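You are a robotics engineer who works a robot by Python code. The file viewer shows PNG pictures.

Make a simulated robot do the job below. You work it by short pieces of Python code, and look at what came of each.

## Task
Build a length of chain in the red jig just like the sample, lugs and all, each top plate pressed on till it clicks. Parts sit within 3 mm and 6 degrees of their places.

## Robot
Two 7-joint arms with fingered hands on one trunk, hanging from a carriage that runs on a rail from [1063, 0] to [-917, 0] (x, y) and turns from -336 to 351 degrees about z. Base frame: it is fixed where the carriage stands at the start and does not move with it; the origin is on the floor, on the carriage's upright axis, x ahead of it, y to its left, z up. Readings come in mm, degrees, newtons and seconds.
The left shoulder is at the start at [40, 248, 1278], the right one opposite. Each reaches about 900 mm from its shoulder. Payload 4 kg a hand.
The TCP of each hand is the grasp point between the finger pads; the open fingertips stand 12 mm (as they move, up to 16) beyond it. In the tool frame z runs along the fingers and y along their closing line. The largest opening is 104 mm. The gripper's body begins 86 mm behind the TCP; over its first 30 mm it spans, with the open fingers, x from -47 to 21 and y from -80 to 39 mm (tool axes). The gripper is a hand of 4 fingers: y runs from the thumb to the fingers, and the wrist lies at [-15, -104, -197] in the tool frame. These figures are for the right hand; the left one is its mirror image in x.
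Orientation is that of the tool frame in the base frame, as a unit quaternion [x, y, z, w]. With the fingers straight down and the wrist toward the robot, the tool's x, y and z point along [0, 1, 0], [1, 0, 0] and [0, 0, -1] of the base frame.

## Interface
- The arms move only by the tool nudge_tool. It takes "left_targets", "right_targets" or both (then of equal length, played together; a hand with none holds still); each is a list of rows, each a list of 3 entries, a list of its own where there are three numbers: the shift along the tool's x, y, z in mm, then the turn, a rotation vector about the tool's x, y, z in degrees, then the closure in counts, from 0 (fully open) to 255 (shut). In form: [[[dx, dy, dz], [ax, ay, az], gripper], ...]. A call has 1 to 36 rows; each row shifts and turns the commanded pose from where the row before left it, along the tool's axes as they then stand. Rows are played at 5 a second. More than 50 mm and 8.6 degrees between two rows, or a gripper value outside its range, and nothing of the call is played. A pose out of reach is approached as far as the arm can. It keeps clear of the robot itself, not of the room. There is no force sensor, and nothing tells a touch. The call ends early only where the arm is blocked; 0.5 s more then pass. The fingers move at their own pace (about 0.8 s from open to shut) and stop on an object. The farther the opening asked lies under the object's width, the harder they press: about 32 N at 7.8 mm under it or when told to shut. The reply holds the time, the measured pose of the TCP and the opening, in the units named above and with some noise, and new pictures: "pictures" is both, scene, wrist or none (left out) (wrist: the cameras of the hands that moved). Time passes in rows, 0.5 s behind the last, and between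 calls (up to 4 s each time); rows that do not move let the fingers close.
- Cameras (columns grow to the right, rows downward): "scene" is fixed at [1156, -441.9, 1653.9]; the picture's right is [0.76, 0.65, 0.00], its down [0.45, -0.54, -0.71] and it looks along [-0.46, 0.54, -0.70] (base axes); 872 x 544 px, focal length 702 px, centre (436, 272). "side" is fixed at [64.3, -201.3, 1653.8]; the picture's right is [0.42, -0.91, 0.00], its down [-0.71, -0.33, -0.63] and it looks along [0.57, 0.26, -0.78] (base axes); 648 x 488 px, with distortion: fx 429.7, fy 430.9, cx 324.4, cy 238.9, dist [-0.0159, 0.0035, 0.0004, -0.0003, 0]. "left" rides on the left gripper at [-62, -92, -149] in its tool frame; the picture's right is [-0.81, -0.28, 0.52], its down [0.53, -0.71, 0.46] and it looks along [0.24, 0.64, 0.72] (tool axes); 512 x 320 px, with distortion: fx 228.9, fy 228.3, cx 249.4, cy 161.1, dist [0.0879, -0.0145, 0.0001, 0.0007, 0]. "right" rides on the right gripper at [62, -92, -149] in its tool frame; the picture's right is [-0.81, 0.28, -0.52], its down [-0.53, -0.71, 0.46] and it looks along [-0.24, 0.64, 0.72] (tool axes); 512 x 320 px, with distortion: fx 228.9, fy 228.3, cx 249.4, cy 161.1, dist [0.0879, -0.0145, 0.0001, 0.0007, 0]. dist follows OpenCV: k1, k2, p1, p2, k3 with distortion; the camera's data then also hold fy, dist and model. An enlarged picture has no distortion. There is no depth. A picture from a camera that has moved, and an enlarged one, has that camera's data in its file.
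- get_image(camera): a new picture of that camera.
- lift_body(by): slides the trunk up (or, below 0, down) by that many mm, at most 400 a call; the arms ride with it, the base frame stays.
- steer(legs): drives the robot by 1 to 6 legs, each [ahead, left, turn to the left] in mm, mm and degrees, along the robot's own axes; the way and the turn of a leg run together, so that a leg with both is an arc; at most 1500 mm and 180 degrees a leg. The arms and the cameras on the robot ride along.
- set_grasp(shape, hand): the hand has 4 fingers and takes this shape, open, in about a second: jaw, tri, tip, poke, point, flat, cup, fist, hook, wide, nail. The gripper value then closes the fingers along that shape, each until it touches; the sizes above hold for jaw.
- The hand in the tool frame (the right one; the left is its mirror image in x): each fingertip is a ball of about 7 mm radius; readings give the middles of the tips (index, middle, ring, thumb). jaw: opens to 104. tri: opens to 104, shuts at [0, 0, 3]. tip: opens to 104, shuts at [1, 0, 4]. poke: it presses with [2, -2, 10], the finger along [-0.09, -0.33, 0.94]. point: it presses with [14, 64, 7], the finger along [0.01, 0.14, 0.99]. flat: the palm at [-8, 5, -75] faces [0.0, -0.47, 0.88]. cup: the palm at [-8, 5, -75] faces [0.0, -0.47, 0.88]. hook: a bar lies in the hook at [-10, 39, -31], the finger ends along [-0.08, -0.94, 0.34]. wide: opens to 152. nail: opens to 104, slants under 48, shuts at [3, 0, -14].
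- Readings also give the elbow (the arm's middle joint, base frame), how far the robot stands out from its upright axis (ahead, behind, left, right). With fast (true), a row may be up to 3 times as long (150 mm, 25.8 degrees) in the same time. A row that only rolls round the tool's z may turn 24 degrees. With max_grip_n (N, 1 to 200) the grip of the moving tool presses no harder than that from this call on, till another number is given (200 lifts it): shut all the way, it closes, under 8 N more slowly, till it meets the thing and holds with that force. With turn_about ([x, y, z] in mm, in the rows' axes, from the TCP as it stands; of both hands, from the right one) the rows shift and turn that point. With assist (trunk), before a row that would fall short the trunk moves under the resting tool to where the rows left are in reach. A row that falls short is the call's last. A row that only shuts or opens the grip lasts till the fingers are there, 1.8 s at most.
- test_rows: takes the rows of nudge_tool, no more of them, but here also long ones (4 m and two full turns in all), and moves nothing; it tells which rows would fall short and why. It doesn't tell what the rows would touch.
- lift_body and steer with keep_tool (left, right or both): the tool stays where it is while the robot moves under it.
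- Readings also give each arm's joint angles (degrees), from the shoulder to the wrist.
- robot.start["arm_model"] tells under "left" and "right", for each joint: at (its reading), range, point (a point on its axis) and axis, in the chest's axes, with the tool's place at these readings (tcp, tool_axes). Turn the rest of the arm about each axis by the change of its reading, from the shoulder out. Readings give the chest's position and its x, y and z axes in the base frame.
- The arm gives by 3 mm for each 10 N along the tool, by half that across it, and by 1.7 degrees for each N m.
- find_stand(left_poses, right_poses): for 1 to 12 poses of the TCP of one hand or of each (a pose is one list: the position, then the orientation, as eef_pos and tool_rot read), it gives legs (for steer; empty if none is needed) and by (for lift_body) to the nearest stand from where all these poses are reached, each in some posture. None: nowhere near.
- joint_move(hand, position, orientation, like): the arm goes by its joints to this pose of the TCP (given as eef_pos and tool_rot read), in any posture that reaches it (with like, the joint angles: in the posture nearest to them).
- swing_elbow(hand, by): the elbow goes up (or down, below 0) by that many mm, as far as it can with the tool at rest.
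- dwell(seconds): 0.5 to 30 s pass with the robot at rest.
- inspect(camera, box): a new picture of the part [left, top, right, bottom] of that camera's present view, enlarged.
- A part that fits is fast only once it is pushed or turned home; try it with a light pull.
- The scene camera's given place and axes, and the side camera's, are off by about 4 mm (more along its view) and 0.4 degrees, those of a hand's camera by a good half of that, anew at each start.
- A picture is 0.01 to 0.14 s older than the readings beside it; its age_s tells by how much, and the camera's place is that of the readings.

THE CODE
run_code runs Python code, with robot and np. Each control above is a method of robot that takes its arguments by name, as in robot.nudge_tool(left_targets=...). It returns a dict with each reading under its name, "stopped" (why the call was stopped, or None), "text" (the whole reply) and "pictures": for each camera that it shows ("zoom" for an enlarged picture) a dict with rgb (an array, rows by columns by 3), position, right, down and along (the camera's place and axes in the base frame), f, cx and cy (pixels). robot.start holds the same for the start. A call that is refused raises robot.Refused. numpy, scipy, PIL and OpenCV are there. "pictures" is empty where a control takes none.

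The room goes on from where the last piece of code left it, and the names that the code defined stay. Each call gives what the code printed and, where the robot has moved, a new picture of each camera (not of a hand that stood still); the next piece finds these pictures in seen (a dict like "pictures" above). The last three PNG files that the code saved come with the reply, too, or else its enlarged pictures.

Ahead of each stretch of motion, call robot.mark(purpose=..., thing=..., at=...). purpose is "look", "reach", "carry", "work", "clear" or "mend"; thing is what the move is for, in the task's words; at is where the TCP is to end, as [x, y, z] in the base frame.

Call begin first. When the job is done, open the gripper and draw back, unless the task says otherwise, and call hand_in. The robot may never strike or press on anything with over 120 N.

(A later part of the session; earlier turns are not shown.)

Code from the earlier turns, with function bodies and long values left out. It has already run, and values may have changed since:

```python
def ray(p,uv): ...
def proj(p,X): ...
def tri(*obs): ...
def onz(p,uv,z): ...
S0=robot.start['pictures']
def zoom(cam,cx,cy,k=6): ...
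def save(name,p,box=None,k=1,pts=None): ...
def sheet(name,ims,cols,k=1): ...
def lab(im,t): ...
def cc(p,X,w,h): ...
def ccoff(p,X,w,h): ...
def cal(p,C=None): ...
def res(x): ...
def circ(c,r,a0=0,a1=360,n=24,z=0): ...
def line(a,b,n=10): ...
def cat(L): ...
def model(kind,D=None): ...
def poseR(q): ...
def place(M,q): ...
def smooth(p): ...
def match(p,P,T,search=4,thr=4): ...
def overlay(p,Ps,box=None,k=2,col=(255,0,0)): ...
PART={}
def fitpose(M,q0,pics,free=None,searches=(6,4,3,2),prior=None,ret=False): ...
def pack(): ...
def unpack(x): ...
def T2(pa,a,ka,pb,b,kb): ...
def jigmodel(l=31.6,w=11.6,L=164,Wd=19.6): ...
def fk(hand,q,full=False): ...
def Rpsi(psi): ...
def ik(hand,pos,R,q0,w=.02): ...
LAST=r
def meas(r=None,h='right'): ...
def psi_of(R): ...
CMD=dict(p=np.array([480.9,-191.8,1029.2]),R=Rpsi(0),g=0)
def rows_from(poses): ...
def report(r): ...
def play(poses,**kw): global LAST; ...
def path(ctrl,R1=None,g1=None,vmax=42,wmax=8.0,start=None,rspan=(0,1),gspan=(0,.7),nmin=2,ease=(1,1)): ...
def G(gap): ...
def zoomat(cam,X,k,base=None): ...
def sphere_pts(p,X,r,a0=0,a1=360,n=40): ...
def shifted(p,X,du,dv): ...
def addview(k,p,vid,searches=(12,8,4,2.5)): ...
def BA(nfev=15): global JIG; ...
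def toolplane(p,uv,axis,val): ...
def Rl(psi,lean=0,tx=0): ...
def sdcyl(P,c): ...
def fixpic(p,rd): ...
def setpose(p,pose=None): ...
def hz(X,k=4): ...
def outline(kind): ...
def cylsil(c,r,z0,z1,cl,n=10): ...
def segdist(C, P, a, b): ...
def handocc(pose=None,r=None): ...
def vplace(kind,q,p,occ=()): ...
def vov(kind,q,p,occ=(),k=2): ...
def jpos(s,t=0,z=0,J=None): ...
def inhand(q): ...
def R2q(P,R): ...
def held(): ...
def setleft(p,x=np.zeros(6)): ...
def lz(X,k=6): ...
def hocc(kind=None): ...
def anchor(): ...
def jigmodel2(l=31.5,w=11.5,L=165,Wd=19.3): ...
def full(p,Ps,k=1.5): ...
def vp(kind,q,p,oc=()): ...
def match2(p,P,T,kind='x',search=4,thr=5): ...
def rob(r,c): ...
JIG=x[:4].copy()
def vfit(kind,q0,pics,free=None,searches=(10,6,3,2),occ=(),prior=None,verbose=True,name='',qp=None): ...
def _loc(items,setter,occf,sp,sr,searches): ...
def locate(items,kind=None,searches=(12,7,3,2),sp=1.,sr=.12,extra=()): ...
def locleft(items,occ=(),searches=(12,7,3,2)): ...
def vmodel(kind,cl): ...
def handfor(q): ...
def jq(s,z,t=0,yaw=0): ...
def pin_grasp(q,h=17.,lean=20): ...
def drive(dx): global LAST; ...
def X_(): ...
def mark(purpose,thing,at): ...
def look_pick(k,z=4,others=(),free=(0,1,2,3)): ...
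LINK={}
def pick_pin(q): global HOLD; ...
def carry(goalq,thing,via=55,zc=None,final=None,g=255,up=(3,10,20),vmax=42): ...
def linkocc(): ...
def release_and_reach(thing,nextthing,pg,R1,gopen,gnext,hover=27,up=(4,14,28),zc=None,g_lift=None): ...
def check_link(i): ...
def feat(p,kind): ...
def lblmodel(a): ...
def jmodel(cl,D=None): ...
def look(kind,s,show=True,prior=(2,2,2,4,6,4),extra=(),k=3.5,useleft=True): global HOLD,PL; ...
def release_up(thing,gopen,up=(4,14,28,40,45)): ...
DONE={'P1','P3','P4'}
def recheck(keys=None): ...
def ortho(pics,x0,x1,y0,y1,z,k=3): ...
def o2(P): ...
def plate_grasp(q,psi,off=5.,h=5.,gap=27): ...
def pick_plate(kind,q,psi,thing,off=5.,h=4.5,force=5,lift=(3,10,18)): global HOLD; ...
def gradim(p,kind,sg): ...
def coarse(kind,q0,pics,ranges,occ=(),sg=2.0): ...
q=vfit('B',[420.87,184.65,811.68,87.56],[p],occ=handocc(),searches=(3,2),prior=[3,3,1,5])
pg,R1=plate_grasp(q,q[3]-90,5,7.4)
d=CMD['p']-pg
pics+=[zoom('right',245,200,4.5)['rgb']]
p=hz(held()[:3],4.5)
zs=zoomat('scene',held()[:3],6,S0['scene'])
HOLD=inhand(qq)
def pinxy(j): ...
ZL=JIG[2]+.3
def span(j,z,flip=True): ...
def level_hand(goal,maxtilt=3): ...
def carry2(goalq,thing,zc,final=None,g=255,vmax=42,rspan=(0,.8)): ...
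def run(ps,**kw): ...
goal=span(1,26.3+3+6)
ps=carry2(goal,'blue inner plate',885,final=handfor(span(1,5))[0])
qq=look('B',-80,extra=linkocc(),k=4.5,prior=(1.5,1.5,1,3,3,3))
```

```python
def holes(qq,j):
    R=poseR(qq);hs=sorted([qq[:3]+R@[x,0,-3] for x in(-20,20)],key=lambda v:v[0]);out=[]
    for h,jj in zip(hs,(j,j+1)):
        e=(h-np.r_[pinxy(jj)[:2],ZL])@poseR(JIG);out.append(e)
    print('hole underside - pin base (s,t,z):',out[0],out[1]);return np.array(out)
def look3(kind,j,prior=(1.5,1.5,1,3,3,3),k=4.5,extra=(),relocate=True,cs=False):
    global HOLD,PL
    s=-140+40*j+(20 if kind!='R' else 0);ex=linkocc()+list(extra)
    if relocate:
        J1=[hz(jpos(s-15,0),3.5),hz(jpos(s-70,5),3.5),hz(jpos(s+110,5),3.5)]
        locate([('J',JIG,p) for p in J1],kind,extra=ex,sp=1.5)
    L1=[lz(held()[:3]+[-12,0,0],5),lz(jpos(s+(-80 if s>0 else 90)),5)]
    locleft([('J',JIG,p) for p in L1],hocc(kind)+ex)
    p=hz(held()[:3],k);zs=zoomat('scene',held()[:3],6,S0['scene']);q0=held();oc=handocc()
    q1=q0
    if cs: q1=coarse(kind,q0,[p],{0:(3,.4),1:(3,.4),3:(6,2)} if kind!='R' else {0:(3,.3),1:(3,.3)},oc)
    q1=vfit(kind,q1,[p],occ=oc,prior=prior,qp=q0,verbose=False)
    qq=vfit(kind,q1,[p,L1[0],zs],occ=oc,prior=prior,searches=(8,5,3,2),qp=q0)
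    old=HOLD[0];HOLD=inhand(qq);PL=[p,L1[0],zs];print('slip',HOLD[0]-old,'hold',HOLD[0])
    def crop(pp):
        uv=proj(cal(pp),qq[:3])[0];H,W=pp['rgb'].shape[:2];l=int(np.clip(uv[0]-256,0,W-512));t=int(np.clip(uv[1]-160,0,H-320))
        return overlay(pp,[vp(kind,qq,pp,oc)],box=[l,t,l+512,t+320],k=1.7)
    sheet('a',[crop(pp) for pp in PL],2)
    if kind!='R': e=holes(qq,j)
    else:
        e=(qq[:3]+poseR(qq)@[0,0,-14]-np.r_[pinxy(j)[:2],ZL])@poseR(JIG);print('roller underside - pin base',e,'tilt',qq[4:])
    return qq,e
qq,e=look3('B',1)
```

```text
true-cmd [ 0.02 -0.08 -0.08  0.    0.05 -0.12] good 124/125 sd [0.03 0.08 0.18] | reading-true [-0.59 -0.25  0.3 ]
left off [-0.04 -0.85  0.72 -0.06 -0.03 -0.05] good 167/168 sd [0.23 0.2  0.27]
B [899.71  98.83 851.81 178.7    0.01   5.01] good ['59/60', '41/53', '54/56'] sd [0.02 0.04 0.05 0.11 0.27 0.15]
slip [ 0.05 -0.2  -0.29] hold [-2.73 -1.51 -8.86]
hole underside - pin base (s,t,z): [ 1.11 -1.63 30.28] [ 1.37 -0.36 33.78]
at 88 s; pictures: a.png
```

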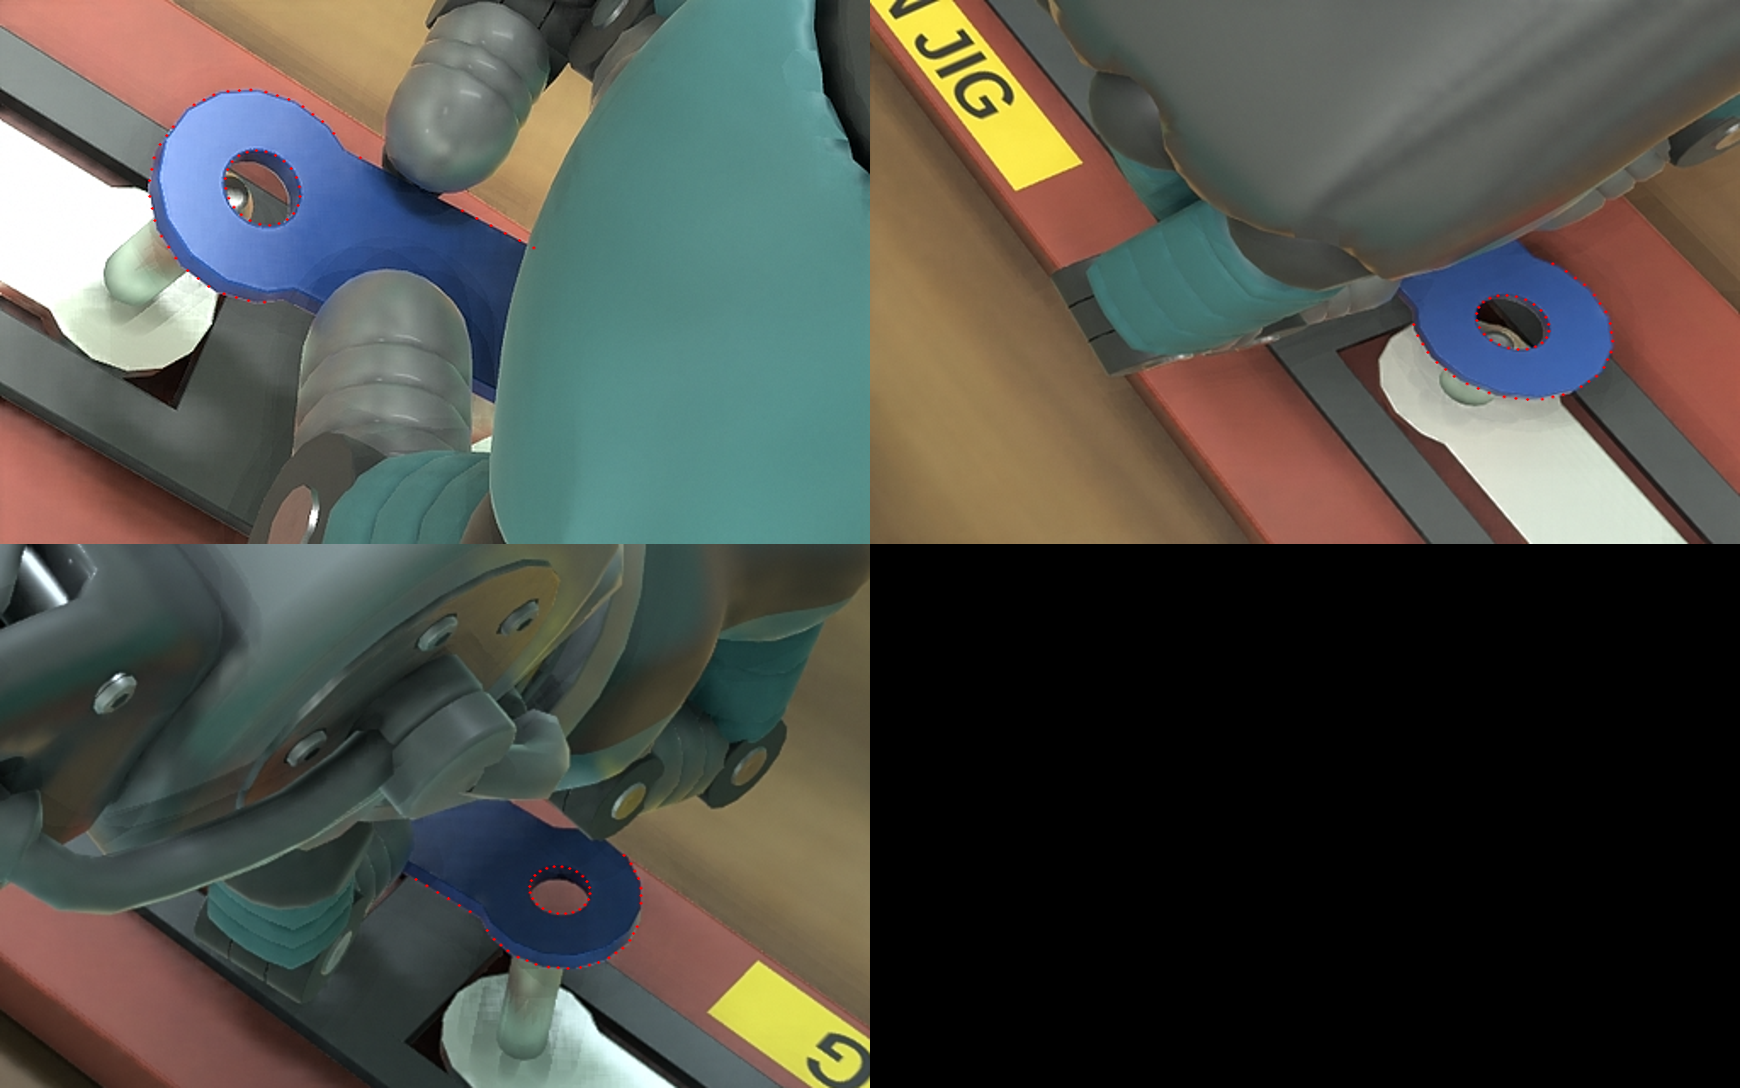

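```python
def goal_b(j,u,pitch=0.):
    g=span(j,u+3);g[5]=pitch;return g
P_,R_=handfor(goal_b(1,27.5,1.0))
r=play(path([P_],R_,255,nmin=3))
qq,e=look3('B',1)
```

```text
t 89.5 stop None | tcp [895.5 101.4 838.4] psi 85.99 | err [ 0.07 -0.24 -0.3 ] [-0.01  0.02  0.16] | gap 11.7 tips [3.1, 11.7, -13.4] [2.7, -14.5, -14.5]
   q [66.8, 18.3, -100.1, 89.0, 83.5, -38.3, -18.0] elbow [809.6, -324.7, 1145.7] base [483.7, -0.9, -0.1] chest [482.3, -0.1, 1275.8]
true-cmd [-0.1  -0.43 -0.14 -0.   -0.04  0.11] good 102/113 sd [0.04 0.09 0.19] | reading-true [ 0.17  0.19 -0.17]
left off [-0.   -0.79  0.74 -0.06 -0.03 -0.05] good 155/157 sd [0.23 0.2  0.27]
B [898.68  99.56 847.21 177.31   0.16   1.07] good ['59/60', '42/55', '37/40'] sd [0.02 0.05 0.07 0.13 0.29 0.19]
slip [ 0.03  0.07 -0.05] hold [-2.7  -1.44 -8.9 ]
hole underside - pin base (s,t,z): [-0.27 -0.51 27.04] [ 0.17 -0.21 27.78]
at 89 s; pictures: scene, right, side, a.png
```

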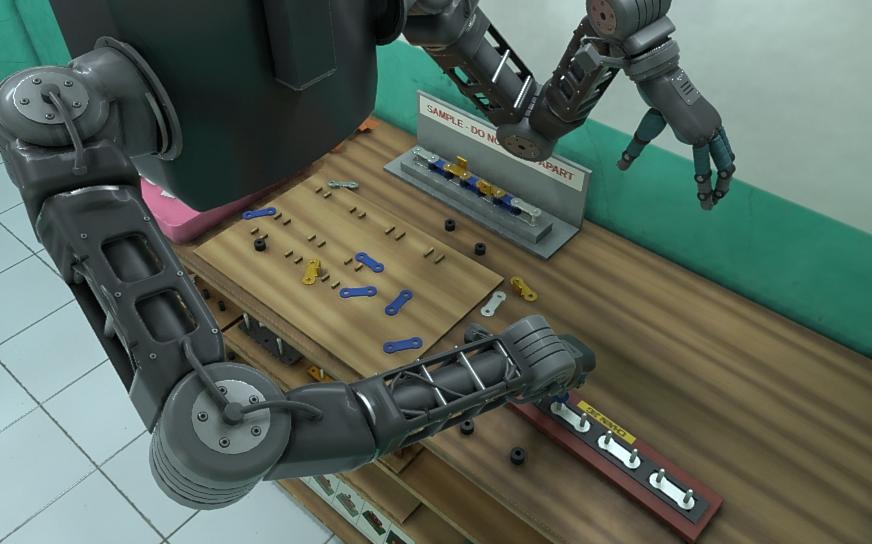

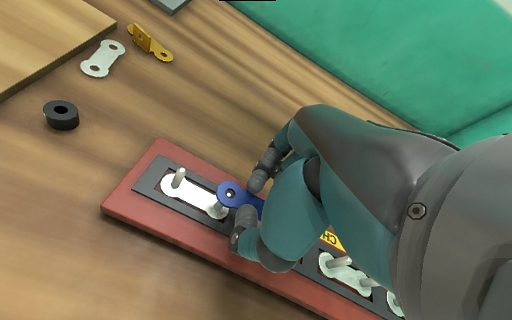

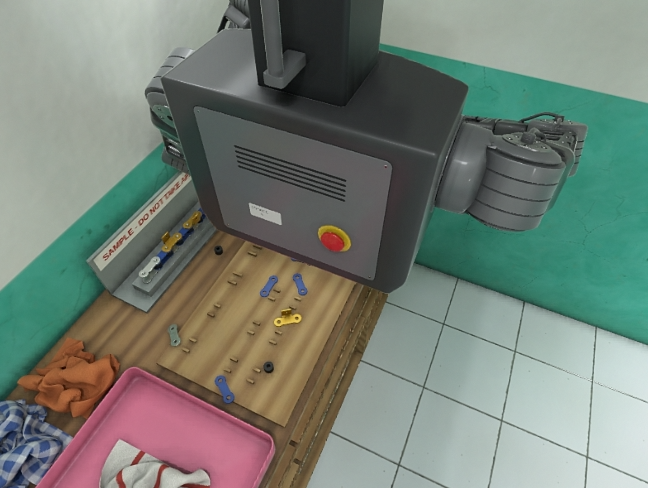

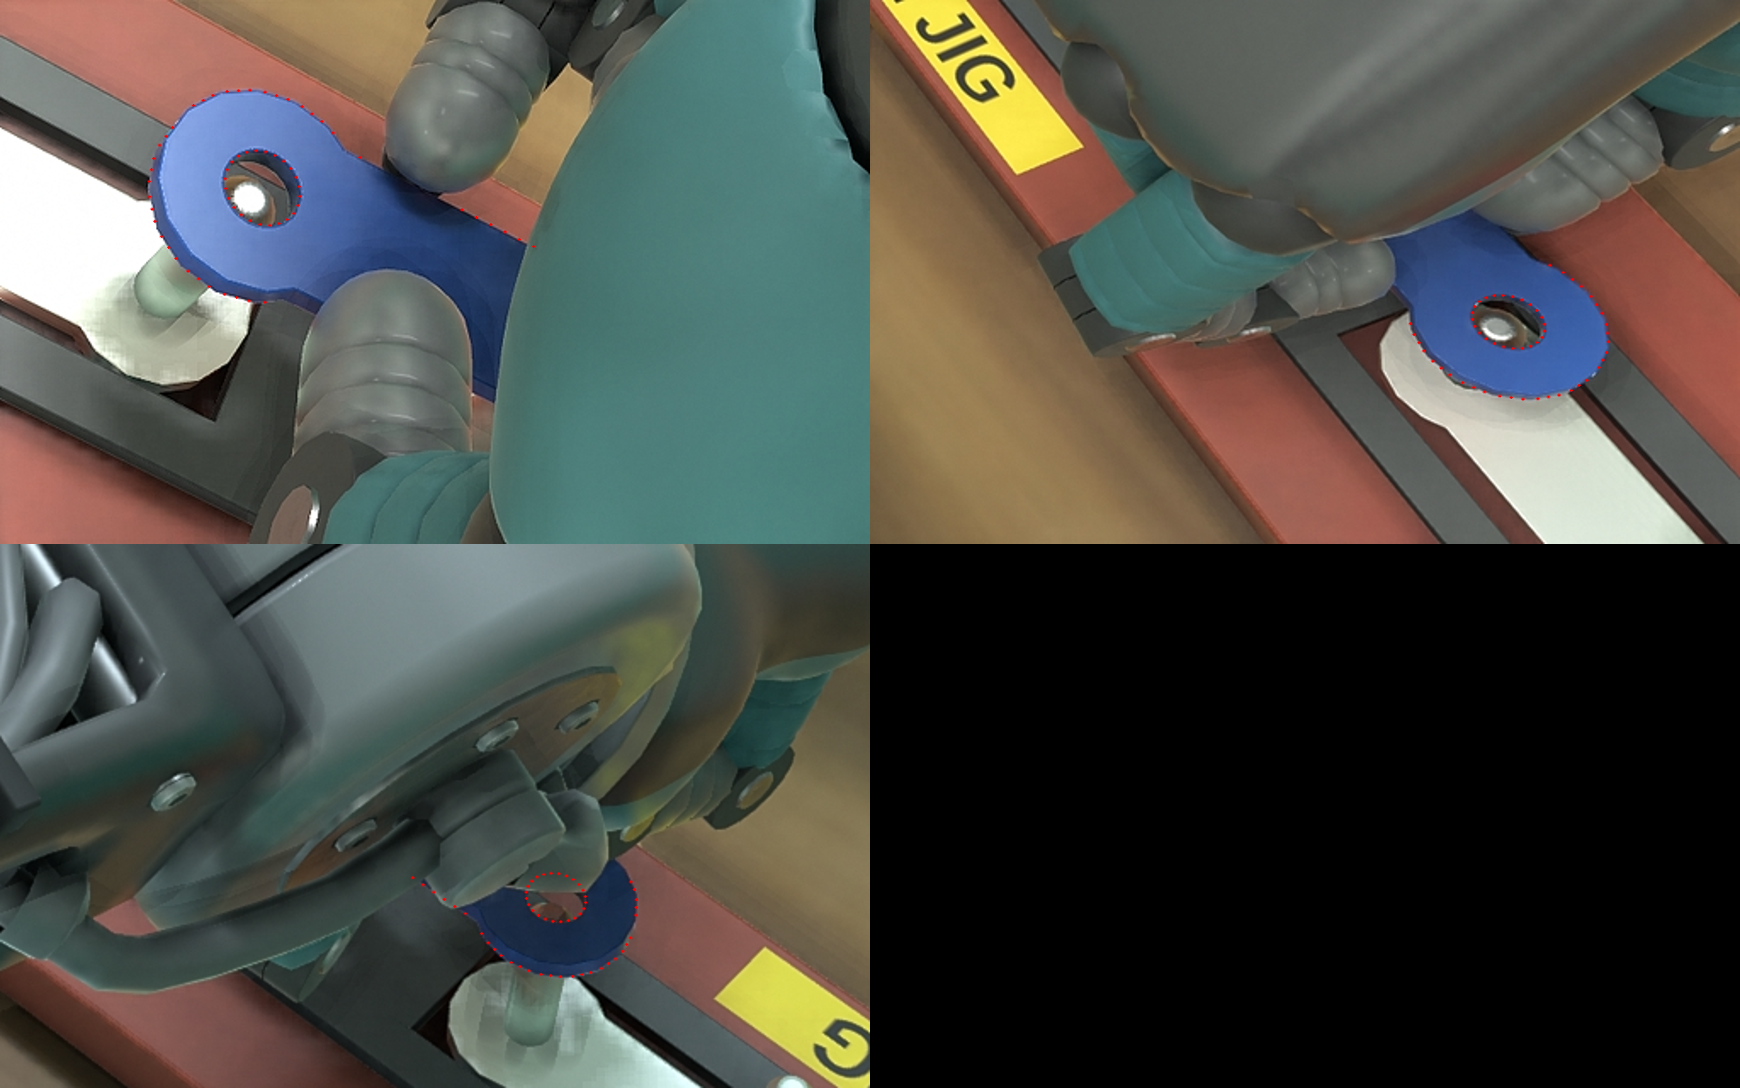

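```python
P_,R_=handfor(goal_b(1,0,1.0))
r=play([(P_+[0,0,z],R_,255) for z in (25.5,23,19.5,15,10,6,4)])
qq,e=look3('B',1,prior=(1.5,1.5,1.5,3,5,5))
```

```text
t 91.0 stop None | tcp [894.4 103.3 816.8] psi 85.63 | err [-1.06  1.69  1.64] [0.29 0.33 0.11] | gap 11.7 tips [3.1, 11.7, -13.4] [2.7, -14.5, -14.5]
   q [64.2, 17.3, -100.2, 85.8, 83.6, -36.7, -20.2] elbow [806.5, -315.3, 1133.9] base [483.7, -1.0, -0.1] chest [482.3, -0.0, 1275.8]
true-cmd [-0.54  0.92  0.56 -0.    0.01 -0.01] good 92/93 sd [0.03 0.09 0.16] | reading-true [-0.51  0.77  1.08]
left off [ 0.08 -0.78  0.52 -0.06 -0.03 -0.05] good 163/163 sd [0.24 0.21 0.29]
B [898.44 101.1  823.72 177.06  -1.2    0.89] good ['46/50', '32/50', '28/30'] sd [0.02 0.05 0.08 0.14 0.32 0.2 ]
slip [-0.21  0.3   0.62] hold [-2.91 -1.15 -8.29]
hole underside - pin base (s,t,z): [-0.62  1.17  3.61] [-0.18  1.3   4.23]
at 91 s; pictures: scene, right, side, a.png
```

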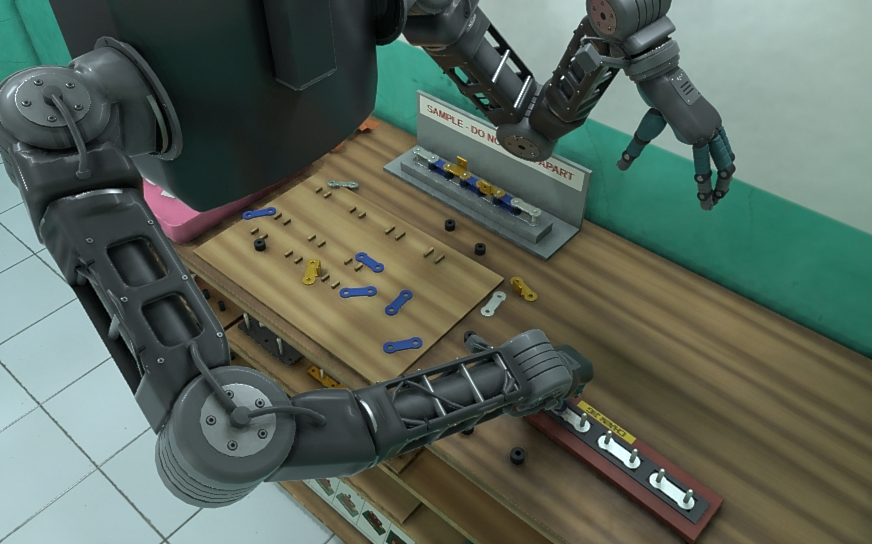

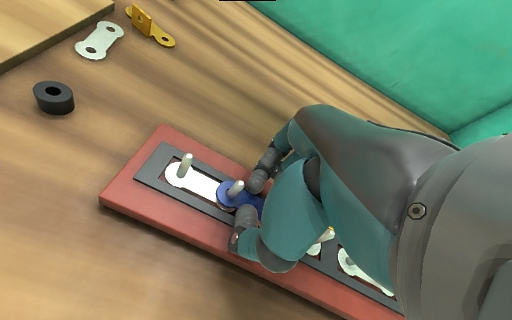

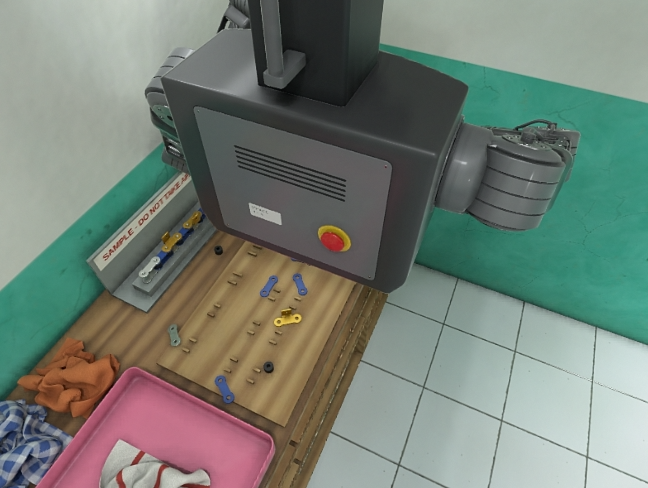

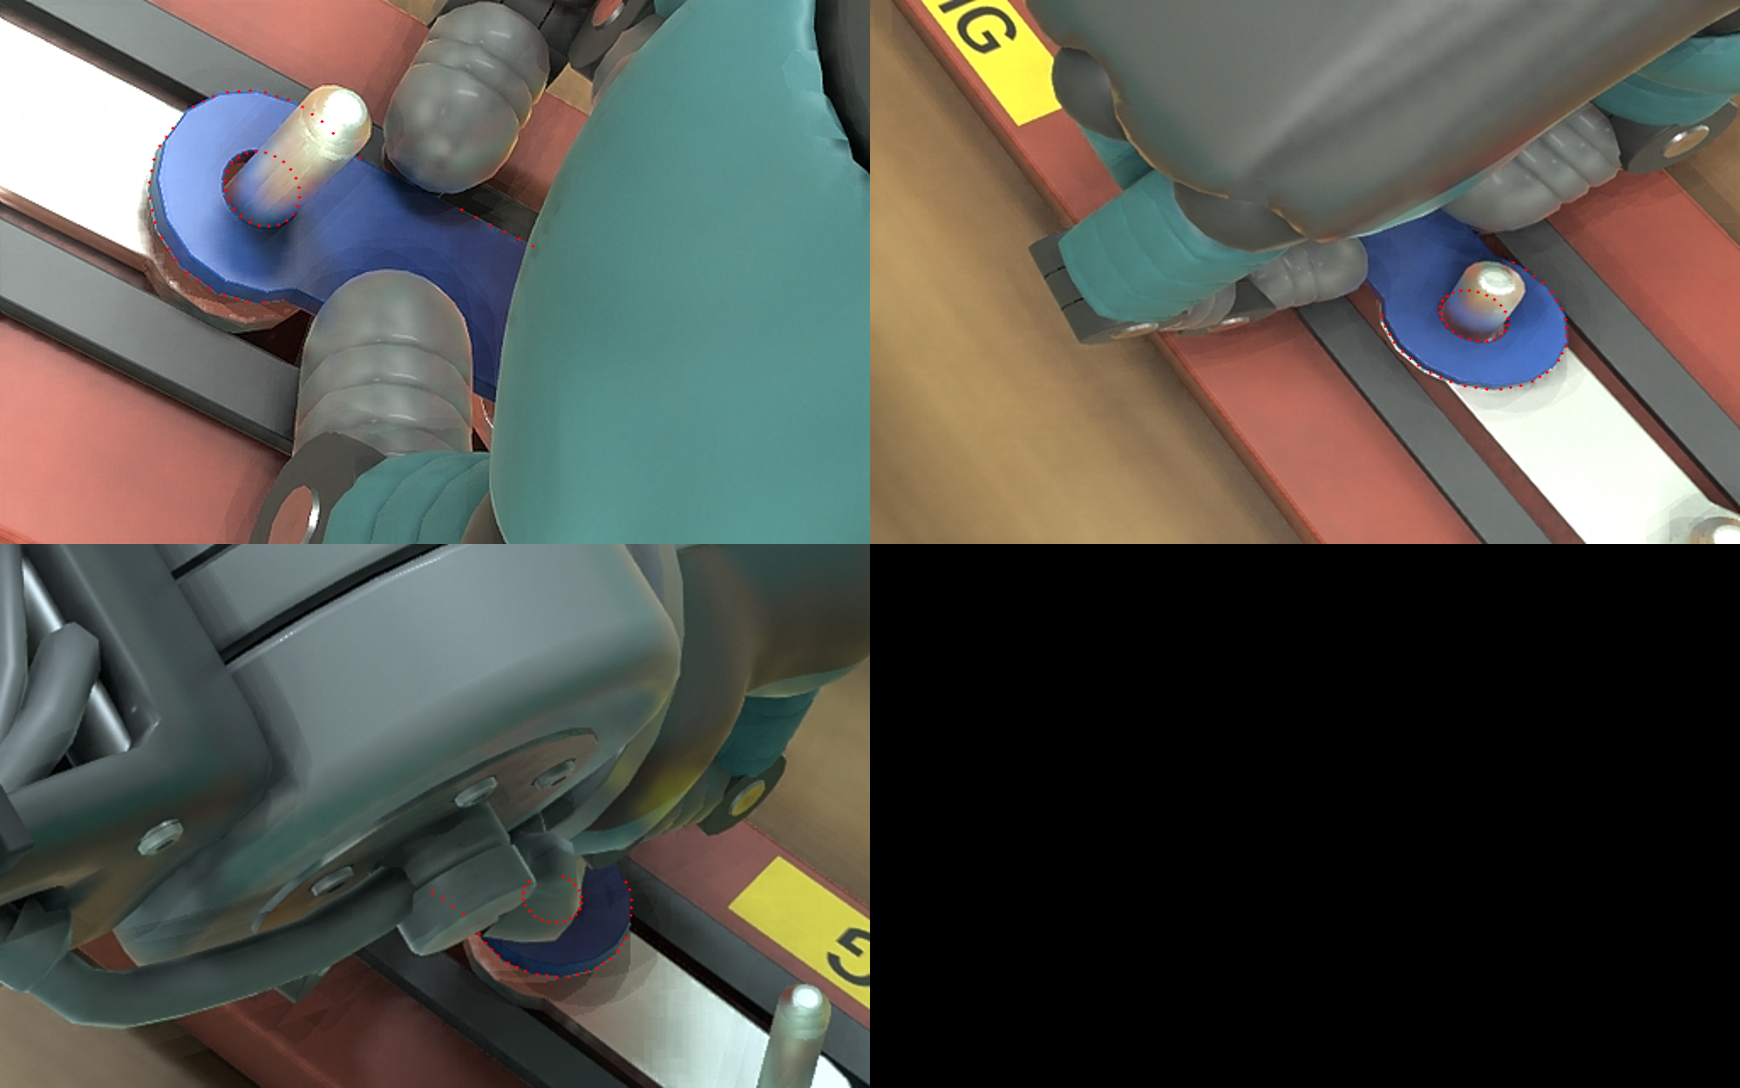

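```python
P_,R_=handfor(goal_b(1,1.5,1.0));R_=CMD['R'];P_=CMD['p']+goal_b(1,1.5)[:3]-qq[:3]
r=play([(P_+[0,0,z],R_,255) for z in (1.2,0)])
recheck(['B4','B5','B6'])
NAIL=np.array([2.4,-1.0,-14.])
pg,R1=plate_grasp(PART['B4'],PART['B4'][3]+90,5,7.4)
r=release_and_reach('blue inner plate','blue inner plate',pg,R1,G(27),G(28),hover=9,up=(4,13,25,36))
def look_pick2(k,others=(),z=4.2):
    CMD['p']=(CMD['p']+meas()[0])/2
    p=hz(PART[k][:3],z)
    it=[(k[0],PART[k],p)]+[(o[0],PART[o],hz(PART[o][:3],4.5)) for o in others]
    locate(it,sp=1.5)
    q=vfit(k[0],PART[k],[p],free=[0,1,2,3] if k[0]!='R' else [0,1,2],occ=handocc(),searches=(4,2),name=k,prior=[3,3,.3,3][:4 if k[0]!='R' else 3])
    print('moved',q-PART[k])
    sheet('a',[full(pp,[vp(kd,qq,pp,handocc())],1.4) for kd,qq,pp in it[:4]],2)
    return q
q=look_pick2('B4',['Y1','B3'])
def jigview(name='b'):
    zs=[zoomat('scene',jpos(s,0,10),4.2,S0['scene']) for s in(-80,70)]
    sheet(name,[z['rgb'] for z in zs],2)
jigview()
```

```text
t 91.6 stop None | tcp [896.1 101.7 812.9] psi 85.63 | err [ 0.82  0.37 -0.4 ] [0.29 0.2  0.11] | gap 11.7 tips [3.1, 11.7, -13.4] [2.7, -14.5, -14.5]
   q [63.9, 17.3, -100.2, 85.4, 83.8, -36.6, -20.7] elbow [808.0, -316.0, 1131.7] base [483.7, -0.9, -0.1] chest [482.3, -0.0, 1275.8]
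B4 [-0.09  0.08  0.    0.02] 0.98 | B5 [-0.12  0.03  0.   -0.03] 0.95 | B6 [-0.09  0.06  0.   -0.05] 0.97 | 
t 92.9 stop None | tcp [896.  102.  813.4] psi 85.63 | err [0.72 0.67 0.1 ] [0.18 0.21 0.12] | gap 27.0 tips [2.3, 21.1, -12.4] [2.7, -21.4, -15.0]
   q [63.9, 17.3, -100.2, 85.5, 83.7, -36.6, -20.6] elbow [808.0, -316.0, 1131.7] base [483.6, -0.9, -0.1] chest [482.3, -0.0, 1275.9]
t 96.4 stop None | tcp [535.6  78.3 811.8] psi 135.18 | err [-0.52 -1.2   0.72] [0.   0.   0.07] | gap 27.1 tips [2.3, 21.1, -12.4] [2.7, -21.4, -15.0]
   q [55.3, 12.2, -118.1, 120.7, 54.4, -46.4, -19.6] elbow [780.9, -289.8, 1081.1] base [483.7, -0.9, -0.1] chest [483.1, 0.7, 1277.3]
true-cmd [ 0.14 -0.71  1.55 -0.02  0.05  0.01] good 204/205 sd [0.04 0.05 0.08] | reading-true [-0.39  0.11 -1.19]
B4 [538.6   80.72 811.55  45.13] good ['71/72'] sd [0.06 0.11 0.16 0.12]
moved [-0.06  0.08 -0.14  0.02]
at 96 s; pictures: scene, right, side, a.png, b.png
```

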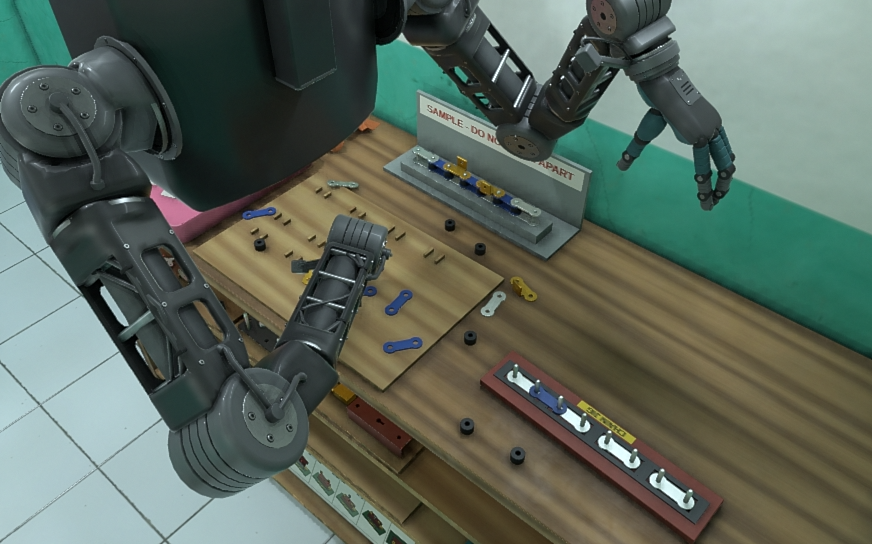

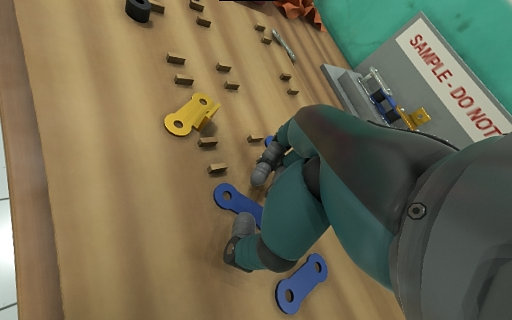

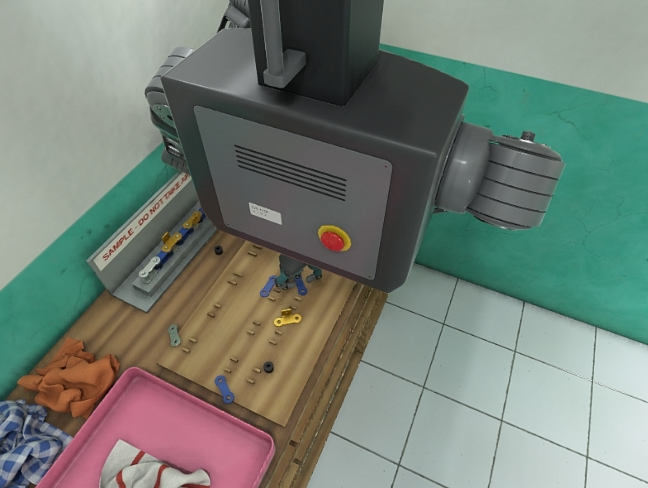

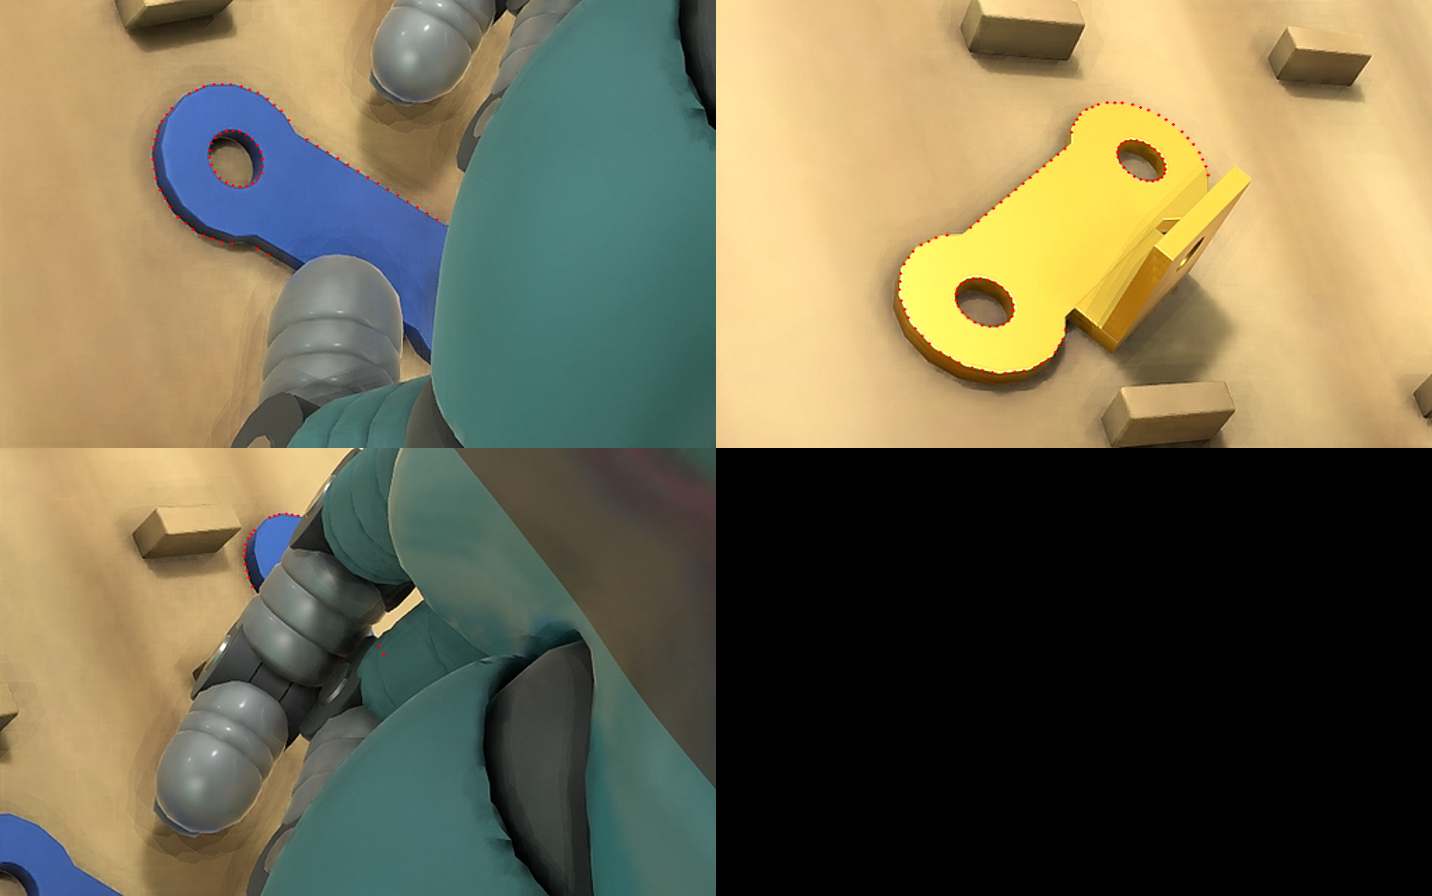

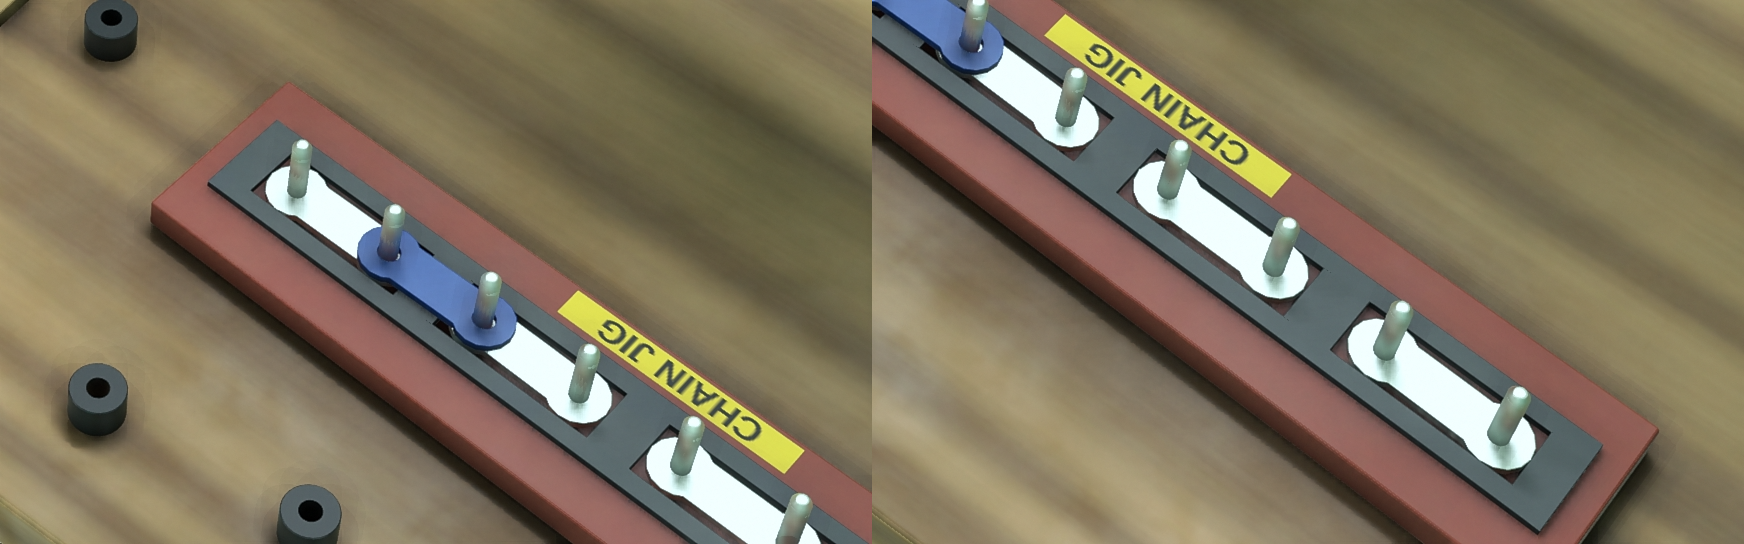

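```python
def nail_pick(k,q,psi,thing,off=5.,others=(),zt=-9.2,force=7,lift=(3,10,18),R1=None,gap=28):
    """zt: height of the plate's top in the tool frame when the nails just press"""
    global HOLD
    kind=k[0];R1=Rpsi(psi) if R1 is None else R1
    pg=np.array(q[:3])+R1[:,0]*off-R1@np.array([NAIL[0],NAIL[1],zt]);d=CMD['p']-pg;mark('reach',thing,pg)
    r=play([(pg+d*[a,a,0]+[0,0,1+(d[2]-1)*b],R1,G(gap)) for a,b in((.3,.8),(0,.42),(0,.12),(0,0))])
    P0=CMD['p'].copy();p=hz(q[:3],4.2)
    locate([(kind,q,p)]+[(o[0],PART[o],hz(PART[o][:3],4.5)) for o in others],sp=1.5,searches=(8,4,2))
    e=CMD['p']-pg;print('tcp - wanted',e)
    dz=-np.clip(e[2],0,2.5)
    CMD['R']=R1;P1=CMD['p']+[0,0,dz]
    r=play(([(P1,R1,G(gap))] if dz<-.3 else [])+[(P1,R1,255)]*2,max_grip_n=force)
    q6=np.r_[q,0,0][:6];p=hz(q[:3],4.5)
    q1=coarse(kind,q6,[p],{0:(3,.4),1:(3,.4),3:(6,2)},handocc())
    qq=vfit(kind,q1,[p],occ=handocc(),searches=(5,3,2),prior=[3,3,.4,3,1,1]);HOLD=inhand(qq);print('hold',HOLD[0])
    pics=[full(p,[vp(kind,qq,p,handocc())],1.7)]
    ok=9<LAST['right_finger_gap']<15.5
    if ok and lift:
        mark('carry',thing,P1+[0,0,lift[-1]])
        r=play([(P1+[0,0,z],R1,255) for z in lift])
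        p=hz(held()[:3],4.5);qq=vfit(kind,held(),[p],occ=handocc(),searches=(8,4,2),prior=[1,1,.4,2,2,2]);HOLD=inhand(qq);print('hold',HOLD[0])
        pics.append(full(p,[vp(kind,qq,p,handocc())],1.7));DONE.add(k)
    sheet('a',pics,2);return ok
ok=nail_pick('B4',q,q[3]+90,'blue inner plate',others=['Y1'])
```

```text
t 97.5 stop None | tcp [534.5  81.4 803.4] psi 135.18 | err [-1.56  1.82  0.05] [0.06 0.15 0.05] | gap 27.6 tips [2.1, 21.3, -14.1] [2.7, -21.4, -15.0]
   q [54.6, 11.8, -118.6, 118.8, 54.4, -45.4, -20.6] elbow [778.1, -287.5, 1077.8] base [483.7, -0.9, -0.1] chest [483.0, 0.9, 1277.4]
true-cmd [ 0.6   1.27 -0.57  0.02  0.04 -0.06] good 182/188 sd [0.04 0.05 0.08] | reading-true [-2.15  0.55  0.63]
tcp - wanted [0.6  1.27 0.43]
t 98.5 stop None | tcp [534.1  81.4 803.6] psi 135.13 | err [-2.55  0.55  1.25] [0.06 0.15 0.01] | gap 13.1 tips [2.8, 12.0, -12.9] [2.2, -16.1, -14.9]
   q [54.6, 11.8, -118.6, 118.8, 54.4, -45.4, -20.6] elbow [778.1, -287.5, 1077.8] base [483.7, -0.9, -0.1] chest [482.9, 0.9, 1277.4]
B [538.79  80.86 811.3   45.11  -0.53  -0.23] good ['62/63'] sd [0.08 0.14 0.21 0.33 0.32 0.42]
hold [-1.51 -1.5  -8.95]
t 99.5 stop None | tcp [535.8  79.  818.6] psi 135.13 | err [-0.85 -1.85 -1.75] [0.   0.   0.01] | gap 11.5 tips [2.8, 12.0, -12.9] [2.3, -16.4, -14.9]
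   q [55.7, 12.2, -117.5, 121.4, 54.8, -47.1, -19.2] elbow [782.2, -289.8, 1087.6] base [483.7, -0.9, -0.1] chest [483.0, 0.9, 1277.3]
B [538.29  80.63 829.1   43.24   0.2   -2.04] good ['62/64'] sd [0.08 0.14 0.22 0.41 0.39 0.53]
hold [-1.   -1.31 -8.75]
at 100 s; pictures: scene, right, side, a.png
```

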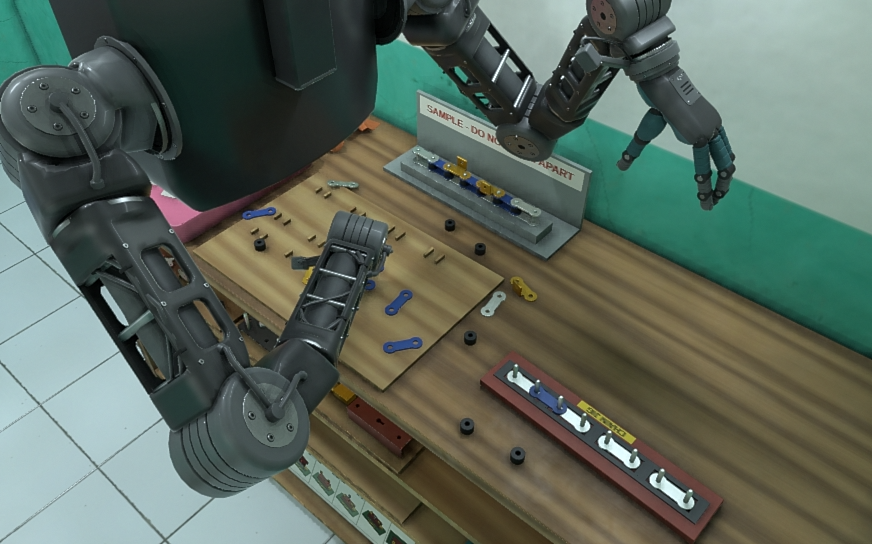

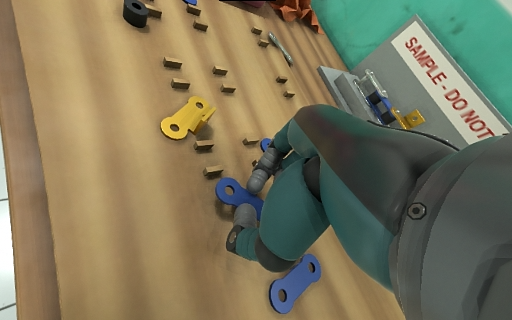

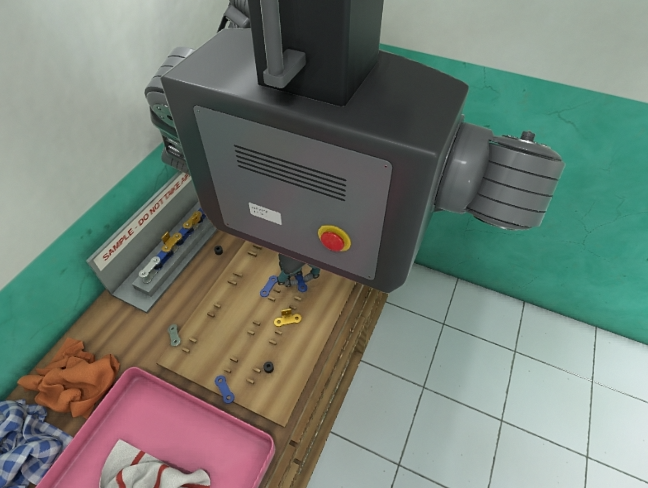

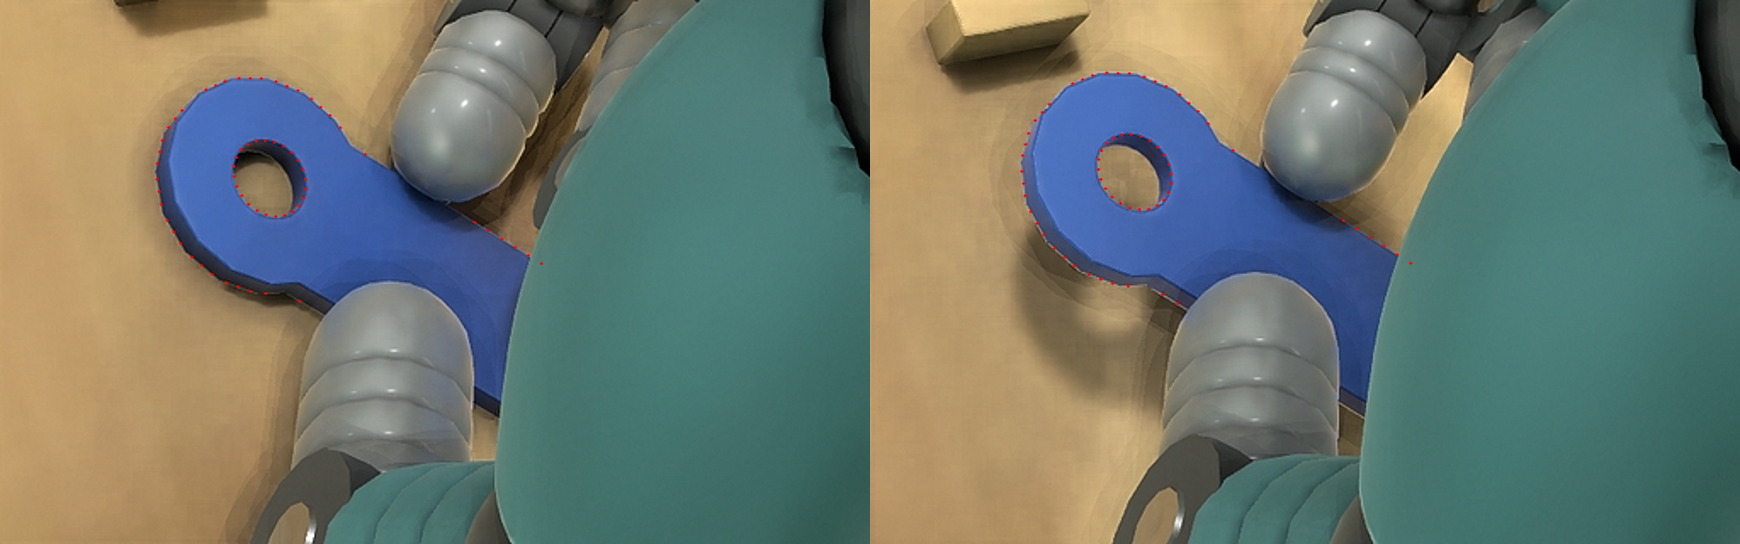

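```python
PLACED=[]  # (kind,q) of things on the pins
PLACED.append(('B',span(1,3)))
def placedocc():
    oc=[]
    for k,q in PLACED:
        R=poseR(q);c=q[:3]
        if k=='R': oc.append((c-[0,0,4],c-[0,0,10],12))
        else: oc.append((c+R@[-20,0,-1.5],c+R@[20,0,-1.5],12))
        if k=='Y': oc+=[(c+R@[-11,15,z],c+R@[11,15,z],5) for z in(0,6,12,18)]
    return oc
def remeasure(idx):
    for i in idx:
        s=-120+80*i;zs=zoomat('scene',jpos(s),6,S0['scene'])
        q=vfit('P',LINK[i][:4],[zs],free=[0,1,3],occ=handocc()+placedocc(),verbose=False,searches=(6,3,2));LINK[i]=np.r_[q,0,0]
        print('link',i,((q[:3]-jpos(s))@poseR(JIG))[:2],'yaw %.2f'%(q[3]-JIG[3]),end=' | ')
    print()
remeasure(range(4))
mark('carry','blue inner plate',handfor(span(3,5))[0])
r=drive(570-X_())
r=run(carry2(span(3,26.3+3+5),'blue inner plate',885,final=handfor(span(3,5))[0]))
CMD['p']=(CMD['p']+meas()[0])/2
qq,e=look3('B',3,extra=placedocc(),cs=True)
```

```text
link 0 [ 0.27 -0.34] yaw 0.57 | link 1 [0.27 0.15] yaw -0.79 | link 2 [0.   0.53] yaw -0.04 | link 3 [ 0.64 -0.48] yaw -0.62 | 
t 101.1 stop None | tcp [623.5  80.1 819.6] psi 135.13 | err [-0.63 -0.37 -0.37] [0.   0.   0.01] | gap 11.5 tips [2.8, 12.0, -12.9] [2.3, -16.4, -14.9]
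   q [55.7, 12.1, -117.5, 121.3, 54.8, -47.1, -19.2] elbow [869.4, -287.5, 1083.3] base [573.0, -1.4, 0.0] chest [570.3, 0.2, 1277.6]
Traceback (most recent call last):
  File "code68", line 21, in <module>
    r=run(carry2(span(3,26.3+3+5),'blue inner plate',885,final=handfor(span(3,5))[0]))
  File "code62", line 20, in run
    if 'every row' not in t: raise RuntimeError(t)
                             ^^^^^^^^^^^^^^^^^^^^^
RuntimeError: right hand would fall short: row 18, 19, 20 (row 18: joint 7 at its end (1 is at the shoulder); short by 9.0 mm and 4.0 degrees; another posture of the arm reaches the last pose; with assist the robot looks for a place from which the rows are in reach)
right fingertips at the last pose, as now bent (base frame): [[983.0, 82.0, 854.0], [970.0, 96.0, 899.0], [953.0, 98.0, 906.0], [983.0, 109.0, 856.0]]
at 101 s; pictures: scene, right, left, side, 425_zoom.png, 426_zoom.png, 427_zoom.png
```

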